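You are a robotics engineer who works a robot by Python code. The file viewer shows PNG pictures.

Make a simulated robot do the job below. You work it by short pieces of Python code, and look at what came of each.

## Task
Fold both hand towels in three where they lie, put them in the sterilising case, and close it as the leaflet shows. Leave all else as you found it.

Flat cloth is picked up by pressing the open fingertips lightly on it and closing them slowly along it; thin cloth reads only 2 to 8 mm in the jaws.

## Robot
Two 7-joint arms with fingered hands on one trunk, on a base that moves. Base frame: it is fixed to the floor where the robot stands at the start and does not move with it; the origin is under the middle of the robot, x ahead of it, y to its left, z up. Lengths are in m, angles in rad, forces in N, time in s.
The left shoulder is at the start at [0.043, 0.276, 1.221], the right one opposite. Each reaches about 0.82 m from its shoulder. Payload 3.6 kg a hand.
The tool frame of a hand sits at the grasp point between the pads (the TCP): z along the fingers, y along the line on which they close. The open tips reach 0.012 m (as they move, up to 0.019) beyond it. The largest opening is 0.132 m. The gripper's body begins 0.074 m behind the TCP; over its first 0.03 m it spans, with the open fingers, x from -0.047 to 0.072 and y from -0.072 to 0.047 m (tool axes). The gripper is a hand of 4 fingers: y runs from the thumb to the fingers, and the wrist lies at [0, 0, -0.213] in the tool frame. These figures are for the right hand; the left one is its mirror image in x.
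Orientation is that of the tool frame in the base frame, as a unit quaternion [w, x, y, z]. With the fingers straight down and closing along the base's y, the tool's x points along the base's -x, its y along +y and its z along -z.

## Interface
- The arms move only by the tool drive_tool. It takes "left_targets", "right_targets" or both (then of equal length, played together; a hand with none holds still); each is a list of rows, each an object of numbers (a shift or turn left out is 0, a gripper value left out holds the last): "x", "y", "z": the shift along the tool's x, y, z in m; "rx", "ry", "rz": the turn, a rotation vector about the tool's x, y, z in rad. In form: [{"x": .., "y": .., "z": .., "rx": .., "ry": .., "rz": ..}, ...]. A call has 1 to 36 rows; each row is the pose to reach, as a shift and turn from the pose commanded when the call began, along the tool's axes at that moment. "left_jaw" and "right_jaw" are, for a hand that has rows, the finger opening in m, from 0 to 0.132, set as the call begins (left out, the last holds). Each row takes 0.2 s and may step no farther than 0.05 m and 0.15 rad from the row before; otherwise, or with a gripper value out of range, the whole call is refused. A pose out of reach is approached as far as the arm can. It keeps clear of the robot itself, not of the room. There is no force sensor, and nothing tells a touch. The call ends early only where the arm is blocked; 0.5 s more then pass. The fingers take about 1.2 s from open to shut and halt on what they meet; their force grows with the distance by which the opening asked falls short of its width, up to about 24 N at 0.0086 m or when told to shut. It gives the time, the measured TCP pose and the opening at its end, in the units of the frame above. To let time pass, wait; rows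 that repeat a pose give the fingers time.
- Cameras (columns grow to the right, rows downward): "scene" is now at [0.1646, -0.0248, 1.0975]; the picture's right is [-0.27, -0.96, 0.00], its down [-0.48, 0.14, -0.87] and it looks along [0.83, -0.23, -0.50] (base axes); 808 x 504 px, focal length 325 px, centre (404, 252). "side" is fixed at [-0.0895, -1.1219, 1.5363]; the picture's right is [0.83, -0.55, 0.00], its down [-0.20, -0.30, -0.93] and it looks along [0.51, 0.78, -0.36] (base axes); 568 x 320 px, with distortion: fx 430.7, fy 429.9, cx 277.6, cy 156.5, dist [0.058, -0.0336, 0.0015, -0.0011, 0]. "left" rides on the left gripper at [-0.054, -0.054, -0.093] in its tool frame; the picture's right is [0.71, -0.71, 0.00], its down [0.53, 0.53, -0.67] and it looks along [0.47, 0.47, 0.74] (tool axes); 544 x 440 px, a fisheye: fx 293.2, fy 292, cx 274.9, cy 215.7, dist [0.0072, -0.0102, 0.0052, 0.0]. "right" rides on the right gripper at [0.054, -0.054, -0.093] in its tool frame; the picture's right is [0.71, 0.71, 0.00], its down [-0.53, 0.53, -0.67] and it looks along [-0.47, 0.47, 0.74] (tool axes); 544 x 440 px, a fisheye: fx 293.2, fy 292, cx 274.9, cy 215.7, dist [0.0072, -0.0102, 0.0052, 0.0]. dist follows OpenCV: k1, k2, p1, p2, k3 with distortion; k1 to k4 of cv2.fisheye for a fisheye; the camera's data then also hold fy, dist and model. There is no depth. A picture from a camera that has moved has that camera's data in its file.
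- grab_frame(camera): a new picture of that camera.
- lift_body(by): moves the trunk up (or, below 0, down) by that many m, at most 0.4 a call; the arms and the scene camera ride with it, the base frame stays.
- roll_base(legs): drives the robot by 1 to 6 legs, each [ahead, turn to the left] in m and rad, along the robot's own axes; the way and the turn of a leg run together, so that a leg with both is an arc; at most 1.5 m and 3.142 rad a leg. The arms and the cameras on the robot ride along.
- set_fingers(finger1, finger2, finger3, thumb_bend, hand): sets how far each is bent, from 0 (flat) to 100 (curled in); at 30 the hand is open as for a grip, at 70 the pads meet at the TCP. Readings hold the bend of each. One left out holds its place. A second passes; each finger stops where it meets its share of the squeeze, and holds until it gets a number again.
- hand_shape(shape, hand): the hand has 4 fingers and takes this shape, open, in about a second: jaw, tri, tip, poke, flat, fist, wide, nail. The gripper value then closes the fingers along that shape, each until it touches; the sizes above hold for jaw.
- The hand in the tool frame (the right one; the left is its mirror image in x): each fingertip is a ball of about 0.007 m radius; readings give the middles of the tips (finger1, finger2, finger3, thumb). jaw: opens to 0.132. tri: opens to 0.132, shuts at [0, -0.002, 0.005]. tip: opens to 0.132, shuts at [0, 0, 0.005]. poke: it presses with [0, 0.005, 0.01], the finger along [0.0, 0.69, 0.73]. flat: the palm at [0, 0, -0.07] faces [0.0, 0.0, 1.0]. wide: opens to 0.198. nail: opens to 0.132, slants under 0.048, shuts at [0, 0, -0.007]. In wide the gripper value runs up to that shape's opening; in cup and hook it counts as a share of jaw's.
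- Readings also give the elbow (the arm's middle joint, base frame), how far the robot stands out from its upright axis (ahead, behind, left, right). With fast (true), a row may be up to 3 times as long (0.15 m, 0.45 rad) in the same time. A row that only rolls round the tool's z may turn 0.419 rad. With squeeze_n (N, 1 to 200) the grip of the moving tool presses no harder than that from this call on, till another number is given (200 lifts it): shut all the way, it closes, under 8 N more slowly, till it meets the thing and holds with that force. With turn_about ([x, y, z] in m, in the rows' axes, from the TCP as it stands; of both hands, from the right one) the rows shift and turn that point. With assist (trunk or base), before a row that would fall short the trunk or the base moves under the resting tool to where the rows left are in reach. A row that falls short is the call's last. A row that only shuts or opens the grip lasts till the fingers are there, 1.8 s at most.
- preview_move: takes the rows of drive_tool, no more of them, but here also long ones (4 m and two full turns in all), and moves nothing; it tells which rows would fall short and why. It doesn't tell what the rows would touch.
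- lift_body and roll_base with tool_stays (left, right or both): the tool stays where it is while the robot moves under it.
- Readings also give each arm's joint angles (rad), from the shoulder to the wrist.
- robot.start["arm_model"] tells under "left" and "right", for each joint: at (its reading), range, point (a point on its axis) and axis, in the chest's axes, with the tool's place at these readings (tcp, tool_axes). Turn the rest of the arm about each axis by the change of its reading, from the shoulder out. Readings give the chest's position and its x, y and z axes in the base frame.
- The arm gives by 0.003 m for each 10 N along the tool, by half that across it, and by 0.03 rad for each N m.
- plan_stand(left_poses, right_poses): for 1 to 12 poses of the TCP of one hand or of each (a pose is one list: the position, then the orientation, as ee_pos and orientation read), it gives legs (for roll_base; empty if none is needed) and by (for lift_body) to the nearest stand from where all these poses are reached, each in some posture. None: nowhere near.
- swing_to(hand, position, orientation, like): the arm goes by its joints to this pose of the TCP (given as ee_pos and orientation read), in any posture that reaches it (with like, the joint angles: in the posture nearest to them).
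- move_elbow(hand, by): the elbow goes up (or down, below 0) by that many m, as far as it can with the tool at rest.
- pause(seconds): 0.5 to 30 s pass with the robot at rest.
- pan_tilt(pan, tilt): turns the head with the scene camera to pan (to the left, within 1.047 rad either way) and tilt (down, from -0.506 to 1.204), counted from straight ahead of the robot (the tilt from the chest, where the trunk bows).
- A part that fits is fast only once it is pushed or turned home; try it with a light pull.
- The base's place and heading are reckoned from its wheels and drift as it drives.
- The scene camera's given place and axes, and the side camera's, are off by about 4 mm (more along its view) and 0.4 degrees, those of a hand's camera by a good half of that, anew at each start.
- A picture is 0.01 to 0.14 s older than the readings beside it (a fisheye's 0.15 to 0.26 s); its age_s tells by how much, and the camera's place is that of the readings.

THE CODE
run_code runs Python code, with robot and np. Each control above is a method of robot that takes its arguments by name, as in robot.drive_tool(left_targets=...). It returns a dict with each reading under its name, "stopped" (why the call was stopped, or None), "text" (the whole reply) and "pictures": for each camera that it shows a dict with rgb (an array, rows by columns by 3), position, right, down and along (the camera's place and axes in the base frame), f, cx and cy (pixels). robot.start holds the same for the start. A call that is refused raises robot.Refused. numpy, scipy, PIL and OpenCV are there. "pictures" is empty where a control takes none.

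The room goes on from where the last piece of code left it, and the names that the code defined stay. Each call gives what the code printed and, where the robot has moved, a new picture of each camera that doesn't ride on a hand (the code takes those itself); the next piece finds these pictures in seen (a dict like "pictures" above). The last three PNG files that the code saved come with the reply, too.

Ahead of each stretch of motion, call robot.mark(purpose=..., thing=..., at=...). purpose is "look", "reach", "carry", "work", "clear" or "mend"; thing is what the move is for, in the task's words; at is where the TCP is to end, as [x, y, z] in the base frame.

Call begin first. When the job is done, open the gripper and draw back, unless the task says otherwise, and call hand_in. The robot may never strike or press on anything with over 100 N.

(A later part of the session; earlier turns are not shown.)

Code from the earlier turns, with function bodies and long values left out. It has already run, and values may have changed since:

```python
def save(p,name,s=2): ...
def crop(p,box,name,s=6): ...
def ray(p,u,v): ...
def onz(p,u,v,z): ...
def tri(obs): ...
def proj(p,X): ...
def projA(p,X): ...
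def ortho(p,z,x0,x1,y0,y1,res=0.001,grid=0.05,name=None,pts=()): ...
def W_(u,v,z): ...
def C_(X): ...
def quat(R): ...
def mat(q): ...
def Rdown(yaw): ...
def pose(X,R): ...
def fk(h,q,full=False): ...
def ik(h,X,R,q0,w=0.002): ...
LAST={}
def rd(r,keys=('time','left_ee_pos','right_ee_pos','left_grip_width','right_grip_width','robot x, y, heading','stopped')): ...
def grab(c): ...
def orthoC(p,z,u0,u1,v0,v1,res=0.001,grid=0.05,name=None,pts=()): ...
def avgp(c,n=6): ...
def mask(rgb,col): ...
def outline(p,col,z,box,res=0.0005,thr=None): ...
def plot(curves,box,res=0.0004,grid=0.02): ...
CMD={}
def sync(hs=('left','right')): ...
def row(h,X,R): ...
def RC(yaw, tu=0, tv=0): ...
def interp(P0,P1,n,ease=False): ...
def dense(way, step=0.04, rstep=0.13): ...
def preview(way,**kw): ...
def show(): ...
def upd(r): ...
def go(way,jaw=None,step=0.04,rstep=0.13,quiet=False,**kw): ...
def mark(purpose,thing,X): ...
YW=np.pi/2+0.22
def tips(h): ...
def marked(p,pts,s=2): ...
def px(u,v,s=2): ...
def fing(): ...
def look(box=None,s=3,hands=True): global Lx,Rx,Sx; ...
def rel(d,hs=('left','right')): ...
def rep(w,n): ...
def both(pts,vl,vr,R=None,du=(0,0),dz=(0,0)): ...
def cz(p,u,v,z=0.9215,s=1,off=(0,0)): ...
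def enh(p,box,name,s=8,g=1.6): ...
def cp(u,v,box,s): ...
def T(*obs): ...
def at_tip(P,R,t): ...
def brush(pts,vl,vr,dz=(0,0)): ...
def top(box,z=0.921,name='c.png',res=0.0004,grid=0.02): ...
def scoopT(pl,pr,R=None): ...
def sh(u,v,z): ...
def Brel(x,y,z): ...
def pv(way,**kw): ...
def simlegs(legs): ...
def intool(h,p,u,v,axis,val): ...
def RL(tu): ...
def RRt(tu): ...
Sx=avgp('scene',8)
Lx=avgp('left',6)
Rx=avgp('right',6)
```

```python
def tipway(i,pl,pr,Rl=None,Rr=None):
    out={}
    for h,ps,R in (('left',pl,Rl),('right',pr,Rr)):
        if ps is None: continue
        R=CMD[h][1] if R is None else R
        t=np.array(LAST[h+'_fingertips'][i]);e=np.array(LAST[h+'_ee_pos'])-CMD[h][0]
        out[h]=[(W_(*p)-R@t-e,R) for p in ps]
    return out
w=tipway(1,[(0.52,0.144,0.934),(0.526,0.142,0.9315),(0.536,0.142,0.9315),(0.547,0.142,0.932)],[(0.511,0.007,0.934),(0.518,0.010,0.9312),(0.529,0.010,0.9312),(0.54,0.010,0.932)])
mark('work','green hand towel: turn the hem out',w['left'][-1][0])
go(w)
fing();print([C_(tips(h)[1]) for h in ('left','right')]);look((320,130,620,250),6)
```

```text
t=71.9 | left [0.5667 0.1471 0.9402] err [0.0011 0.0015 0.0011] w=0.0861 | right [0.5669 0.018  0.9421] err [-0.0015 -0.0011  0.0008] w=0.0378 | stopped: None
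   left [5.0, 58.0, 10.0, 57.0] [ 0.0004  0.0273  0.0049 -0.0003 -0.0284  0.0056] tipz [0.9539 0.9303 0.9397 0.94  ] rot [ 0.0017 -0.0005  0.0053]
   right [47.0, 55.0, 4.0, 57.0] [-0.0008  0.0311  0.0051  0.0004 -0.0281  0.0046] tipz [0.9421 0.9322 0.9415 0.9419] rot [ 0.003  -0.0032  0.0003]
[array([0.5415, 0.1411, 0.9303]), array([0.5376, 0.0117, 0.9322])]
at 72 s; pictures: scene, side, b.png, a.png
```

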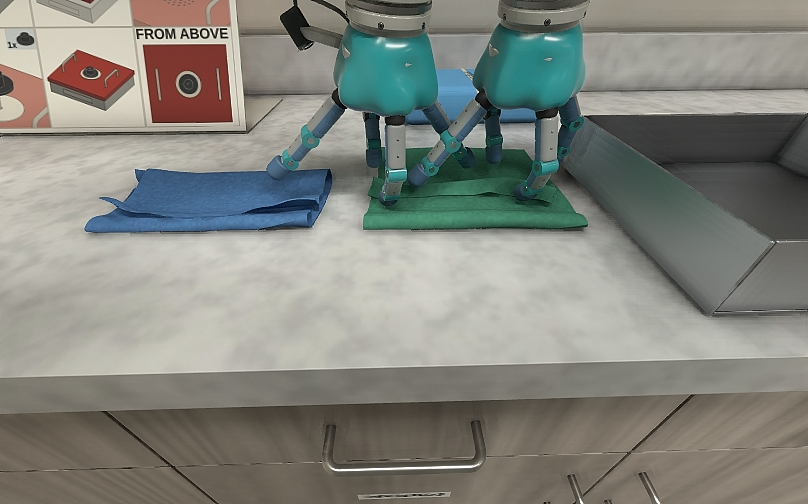

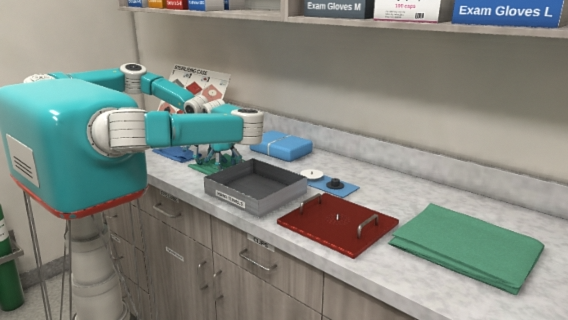

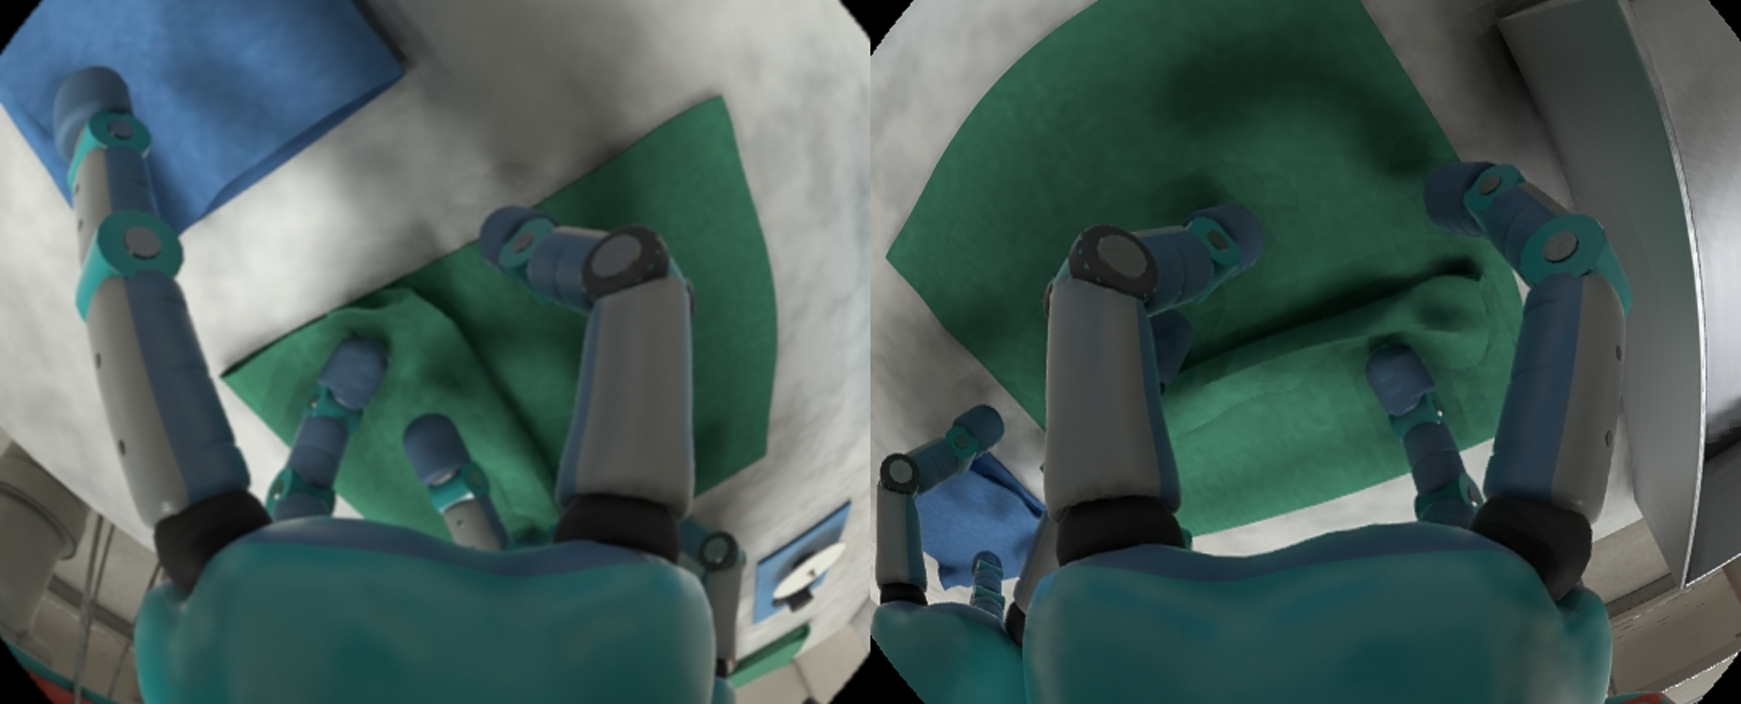

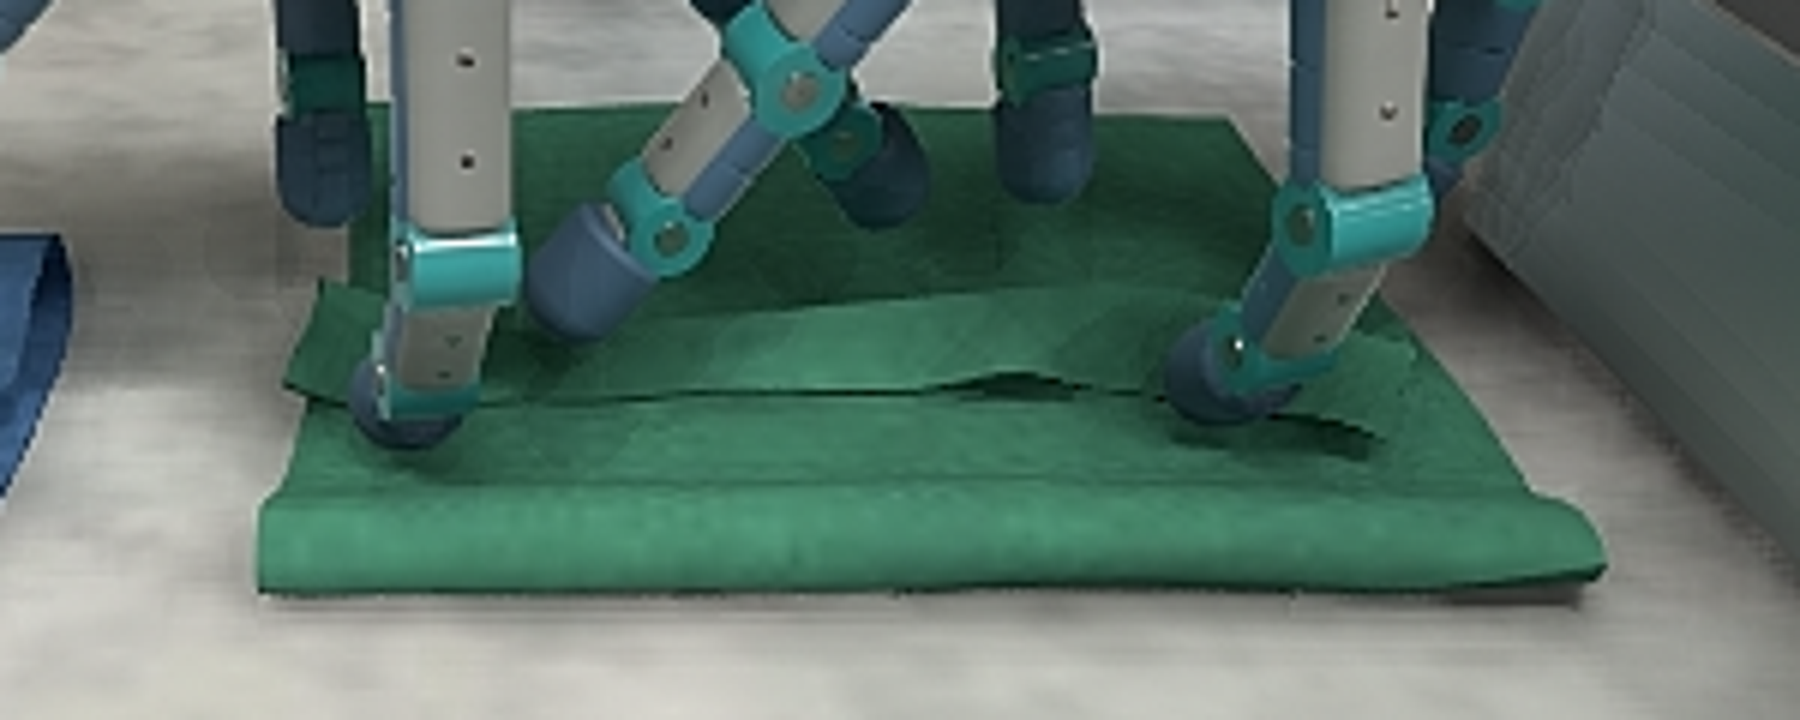

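```python
w=tipway(1,[(0.549,0.141,0.9315),(0.557,0.141,0.932),(0.564,0.141,0.9325)],[(0.546,0.012,0.932),(0.554,0.012,0.9322),(0.561,0.012,0.9325)])
go(w)
fing();print([C_(tips(h)[1]) for h in ('left','right')]);look((320,130,620,250),6)
```

```text
t=73.1 | left [0.5891 0.1479 0.9433] err [0.0009 0.0025 0.0021] w=0.0861 | right [0.591  0.0197 0.9426] err [-0.0008  0.0002  0.0011] w=0.0378 | stopped: None
   left [5.0, 55.0, 10.0, 57.0] [-0.0001  0.0312  0.0055 -0.0003 -0.0284  0.0056] tipz [0.957  0.9321 0.9429 0.9431] rot [ 0.0016 -0.0007  0.007 ]
   right [47.0, 55.0, 4.0, 57.0] [-0.0008  0.0311  0.0051  0.0004 -0.0281  0.0046] tipz [0.9427 0.9328 0.9419 0.9424] rot [ 0.0016 -0.0018  0.0001]
[array([0.5601, 0.1415, 0.9321]), array([0.5617, 0.0133, 0.9328])]
at 73 s; pictures: scene, side, b.png, a.png
```

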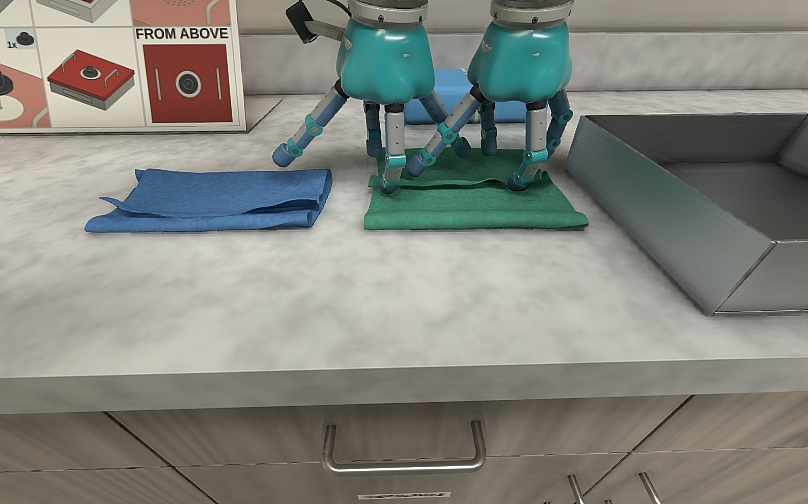

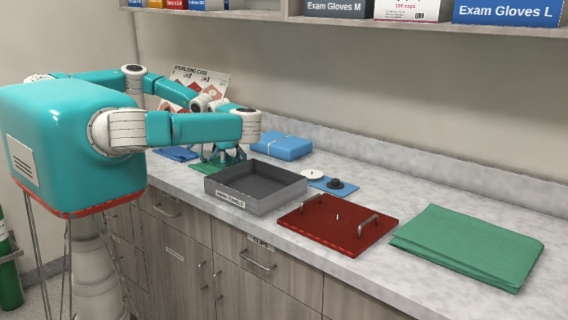

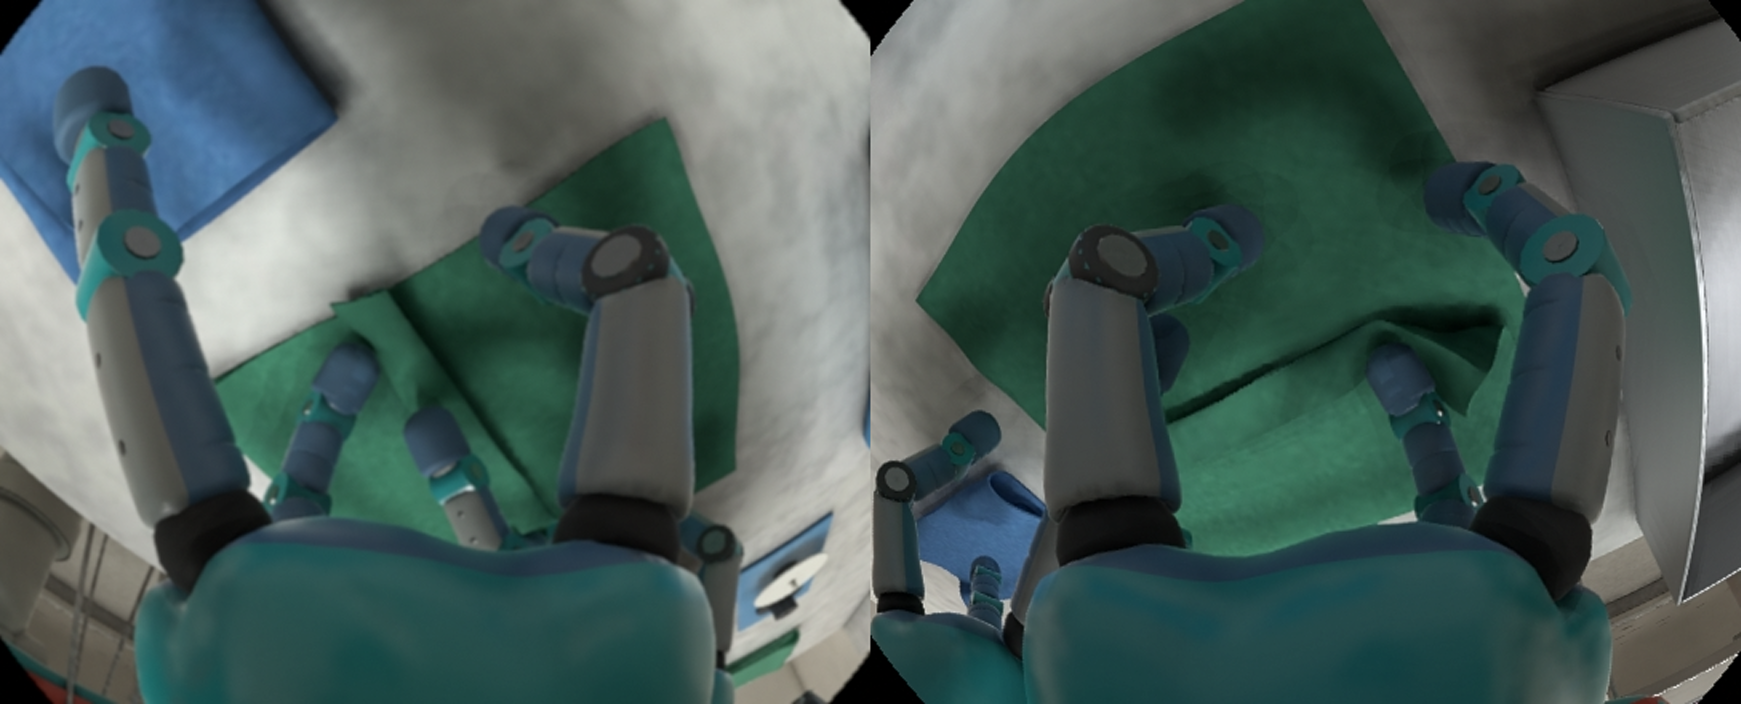

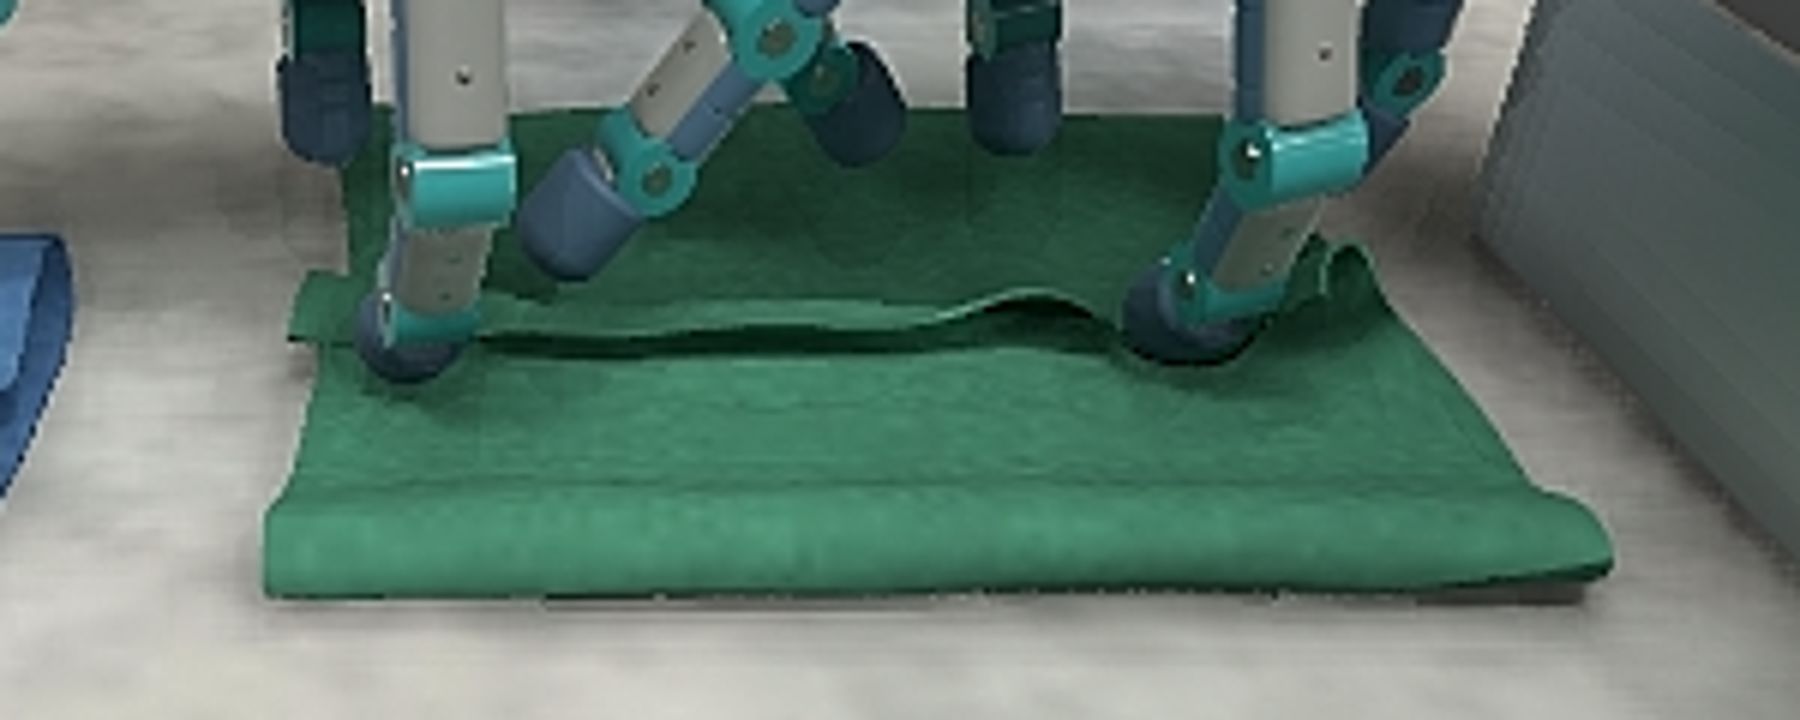

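```python
arc=[(0.565,0.9345),(0.571,0.938),(0.579,0.9395),(0.589,0.938),(0.60,0.936)]
w=tipway(1,[(u,0.142,z) for u,z in arc],[(u+0.001,0.012,z+0.0005) for u,z in arc])
go(w)
fing();print([C_(tips(h)[1]) for h in ('left','right')]);look((320,130,620,250),6)
```

```text
t=74.6 | left [0.6293 0.148  0.9475] err [0.0012 0.0023 0.0024] w=0.0861 | right [0.6311 0.0172 0.9473] err [-0.     -0.001   0.0022] w=0.0378 | stopped: None
   left [5.0, 55.0, 10.0, 57.0] [-0.0001  0.0312  0.0055 -0.0003 -0.0284  0.0056] tipz [0.9612 0.9363 0.947  0.9473] rot [ 0.0017 -0.0005  0.0053]
   right [47.0, 55.0, 4.0, 57.0] [-0.0008  0.0311  0.0051  0.0004 -0.0281  0.0046] tipz [0.9474 0.9374 0.9466 0.9472] rot [ 0.0016 -0.0046  0.0002]
[array([0.6003, 0.1416, 0.9363]), array([0.6019, 0.0108, 0.9374])]
at 75 s; pictures: scene, side, b.png, a.png
```

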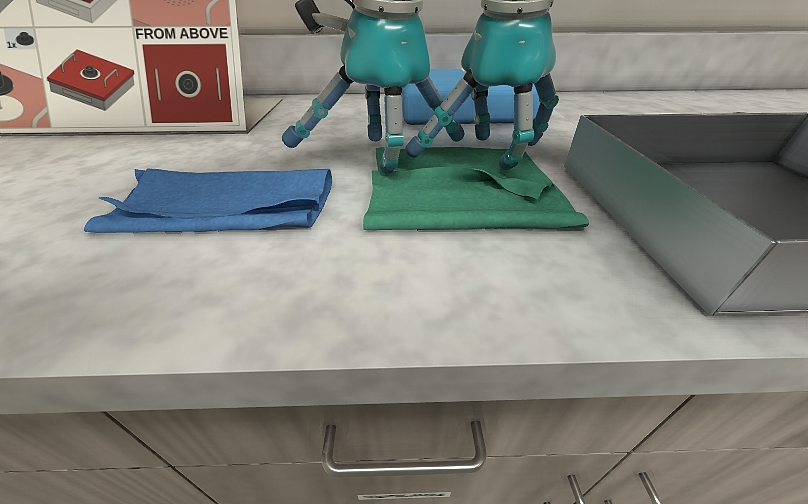

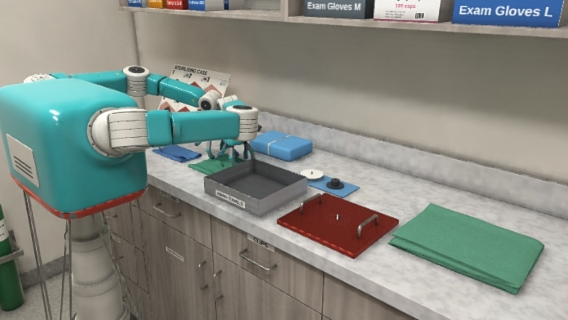

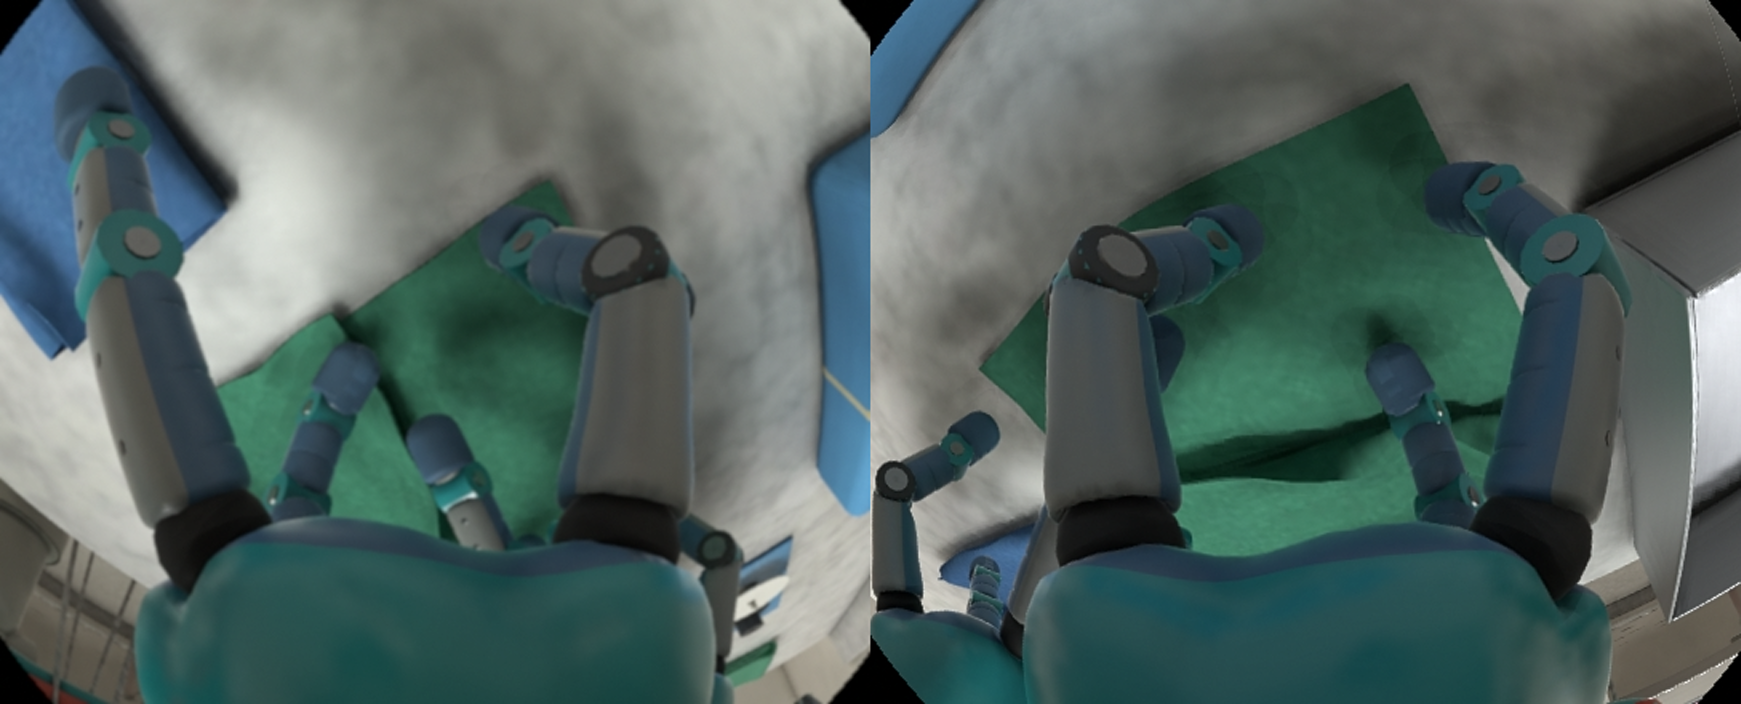

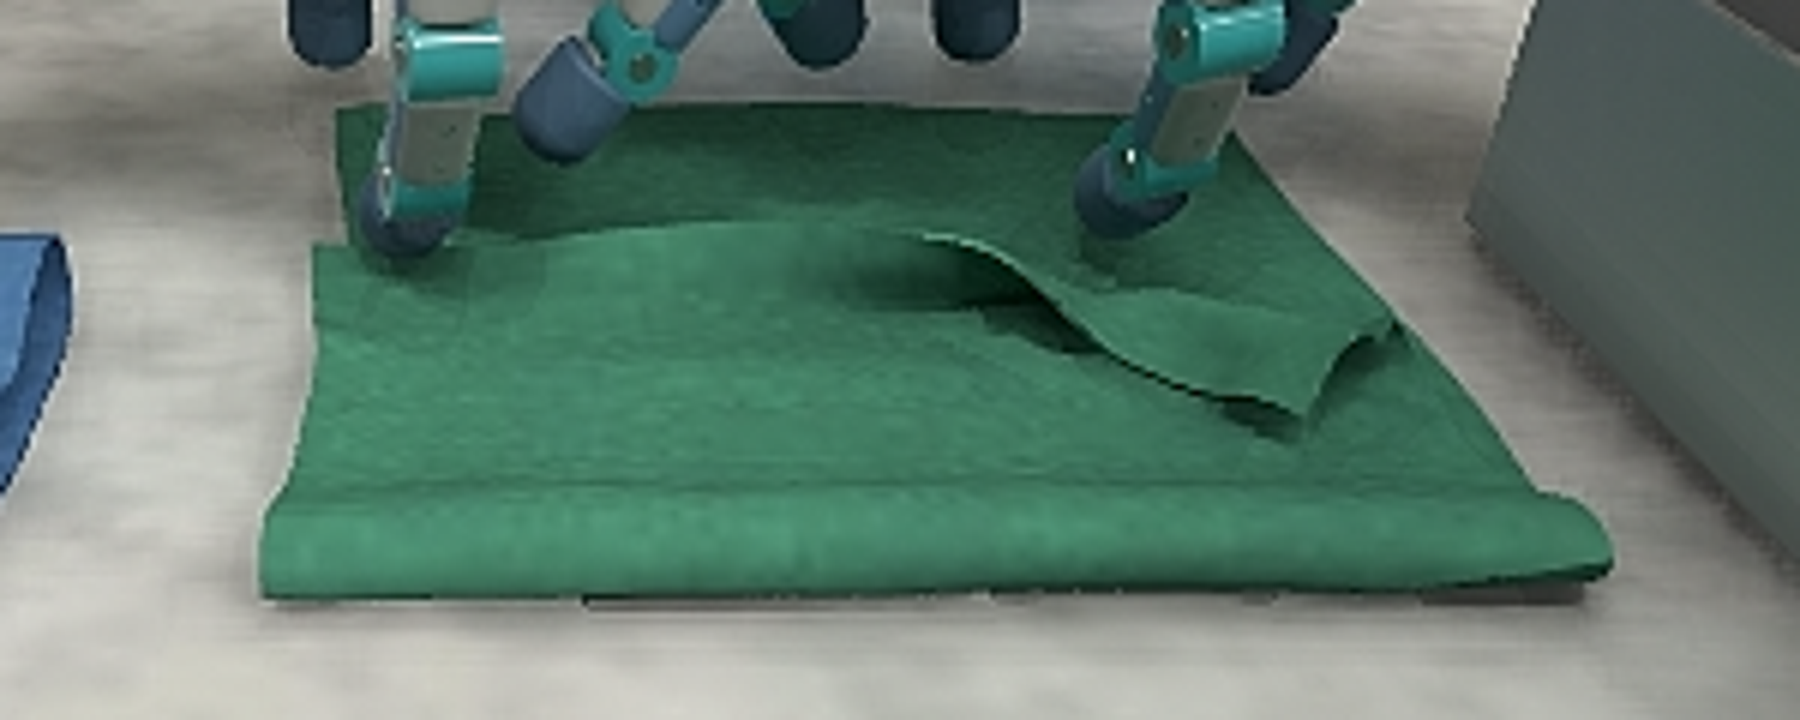

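```python
bS=(320,130)
for q,zs in (((960,238),(0.935,0.942,0.948)),((1100,345),(0.93,0.935)),((1305,415),(0.925,0.93)),((1395,325),(0.925,0.93)),((1020,310),(0.923,))):
    print(q,[C_(onz(Sx,*cp(*q,bS,6),z)) for z in zs])
print('R',cz(Rx,1345-870.4,478,0.94,1.6),cz(Rx,1400-870.4,420,0.925,1.6),cz(Rx,1250-870.4,455,0.924,1.6))
pr=[(0.59,0.02,0.957),(0.562,0.048,0.96),(0.546,0.062,0.947),(0.548,0.062,0.9335),(0.559,0.055,0.933),(0.561,0.04,0.9335),(0.559,0.024,0.934),(0.558,0.008,0.9345)]
pl=[(0.60,0.165,0.96),(0.60,0.195,0.972),(0.60,0.205,0.975)]+[(0.60,0.205,0.975)]*5
w=tipway(1,pl,pr);print(pv(w))
mark('mend','green hand towel: turn the rest of the hem out',w['right'][-1][0])
go(w,step=0.048)
fing();print([C_(tips(h)[1]) for h in ('left','right')]);look((320,130,620,250),6)
```

```text
(960, 238) [array([0.5786, 0.0412, 0.935 ]), array([0.5636, 0.0456, 0.942 ]), array([0.5507, 0.0494, 0.948 ])]
(1100, 345) [array([0.5468, 0.0238, 0.93  ]), array([0.5374, 0.0274, 0.935 ])]
(1305, 415) [array([ 0.5306, -0.0068,  0.925 ]), array([ 0.522 , -0.0024,  0.93  ])]
(1395, 325) [array([ 0.5612, -0.0342,  0.925 ]), array([ 0.5517, -0.0289,  0.93  ])]
(1020, 310) [array([0.5738, 0.0295, 0.923 ])]
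R [0.5706 0.0405 0.94  ] [0.5723 0.0166 0.925 ] [0.5849 0.074  0.924 ]
every row is in reach
t=76.7 | left [0.6282 0.211  0.985 ] err [0.0004 0.002  0.0013] w=0.0861 | right [0.5867 0.0144 0.9425] err [-0.0006 -0.001   0.0004] w=0.0378 | stopped: None
   left [5.0, 55.0, 10.0, 57.0] [-0.0001  0.0312  0.0055 -0.0003 -0.0284  0.0056] tipz [0.9987 0.9737 0.9846 0.9849] rot [ 0.0017 -0.0033  0.0052]
   right [47.0, 55.0, 4.0, 57.0] [-0.0008  0.0311  0.0051  0.0004 -0.0281  0.0046] tipz [0.9425 0.9325 0.9419 0.9424] rot [ 0.0029 -0.0058  0.0014]
[array([0.5993, 0.2046, 0.9737]), array([0.5575, 0.008 , 0.9325])]
at 77 s; pictures: scene, side, b.png, a.png
```

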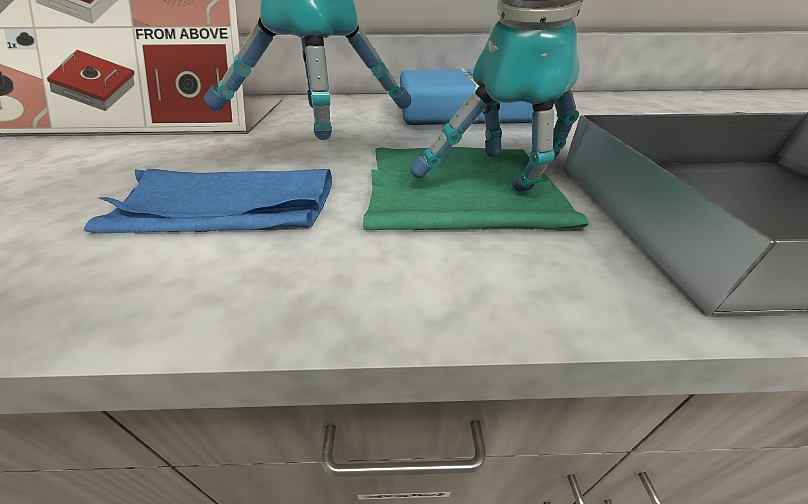

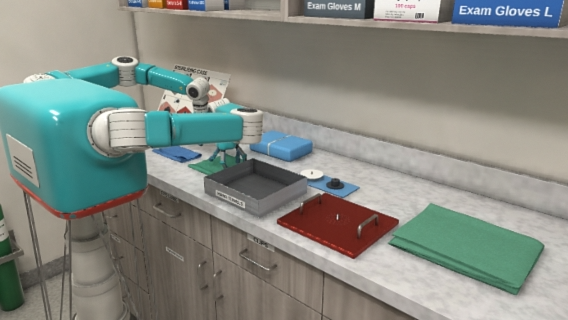

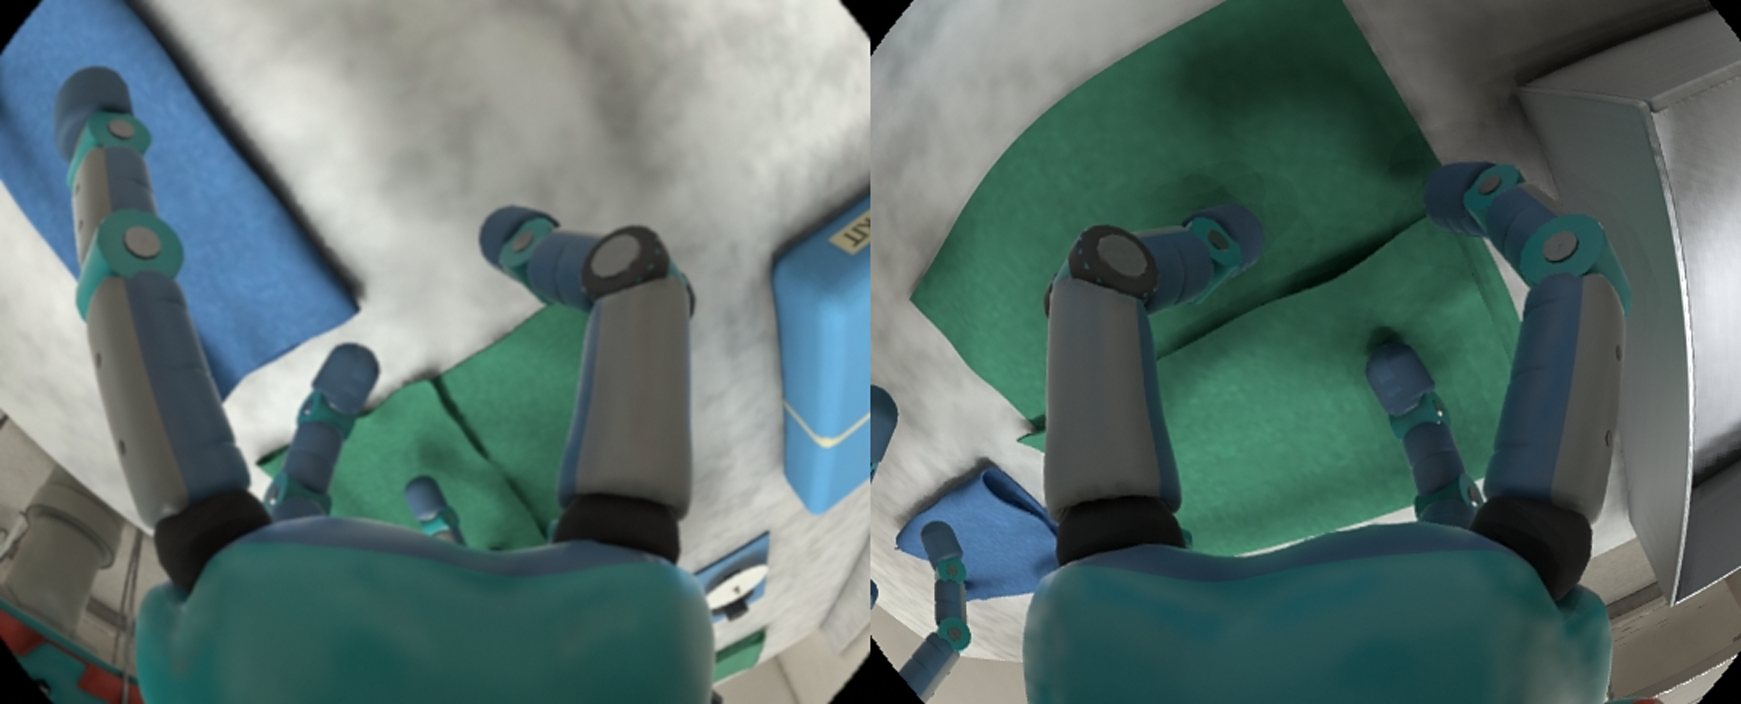

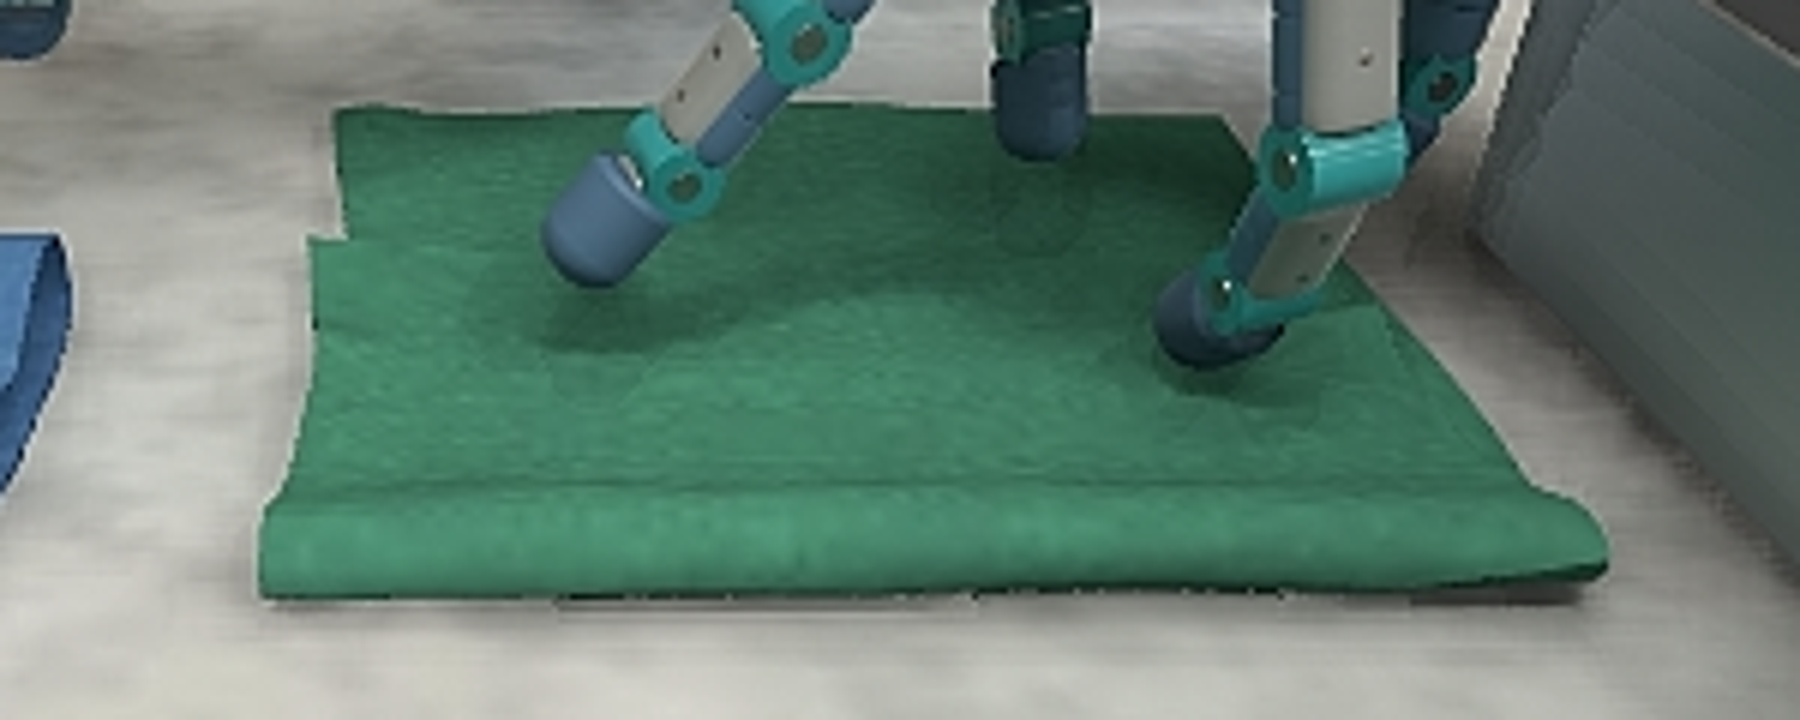

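```python
print('case FL',cz(Rx,1517-870.4,87,0.92,1.6),cz(Rx,1648-870.4,107,0.982,1.6),cz(Rx,1673-870.4,605,0.982,1.6))
print('far',cz(Sx,376,148.5,0.92),cz(Sx,523.5,149.3,0.92),cz(Rx,912-870.4,298,0.921,1.6),'flap edge',cz(Lx,432,380,0.926,1.6),cz(Rx,1420-870.4,218,0.923,1.6),cz(Rx,1200-870.4,340,0.924,1.6))
RLf=RC(YW,tv=0.06);RRf=RC(YW,tv=-0.07)
w={'left':[(W_(0.64,0.185,0.975),RC(YW,tu=0.12,tv=0.08)),(W_(0.648,0.16,0.965),RC(YW,tu=0.05,tv=0.07)),(W_(0.655,0.142,0.948),RLf)],
   'right':[(W_(0.60,0.012,0.958),RC(YW,tu=0.12,tv=-0.07)),(W_(0.63,0.008,0.96),RC(YW,tu=0.05,tv=-0.07)),(W_(0.648,0.005,0.948),RRf)]}
print(pv(w))
mark('reach','green hand towel, far corners',W_(0.655,0.142,0.948))
go(w,squeeze_n=20)
upd(robot.set_fingers(finger2=63,thumb_bend=63,hand='left'));upd(robot.set_fingers(finger1=42,finger2=63,thumb_bend=63,hand='right'))
fing();look((320,90,620,250),6)
top((0.46,0.72,-0.08,0.22),z=0.921)
```

```text
case FL [ 0.6106 -0.0677  0.92  ] [ 0.6106 -0.0659  0.982 ] [ 0.4062 -0.0624  0.982 ]
far [0.6807 0.1561 0.92  ] [ 0.6694 -0.0405  0.92  ] [0.6753 0.1516 0.921 ] flap edge [0.5994 0.1599 0.926 ] [ 0.5911 -0.0252  0.923 ] [0.5922 0.0513 0.924 ]
every row is in reach
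t=77.7 | left [0.6554 0.1442 0.9498] err [0.0004 0.0022 0.0018] w=0.0918 | right [0.6457 0.0043 0.9486] err [-0.0023 -0.0007  0.0006] w=0.0378 | stopped: None
   left [0.0, 63.0, 10.0, 63.0] [ 0.0002  0.0183  0.0047  0.0003 -0.0176  0.005 ] tipz [0.9686 0.9437 0.9474 0.9438] rot [0.0009 0.0029 0.0082]
   right [42.0, 62.0, 4.0, 63.0] [ 0.0011  0.019   0.0067 -0.0008 -0.0181  0.005 ] tipz [0.9465 0.9419 0.9513 0.9429] rot [ 0.0021  0.0012 -0.0009]
at 79 s; pictures: scene, side, b.png, a.png, c.png
```

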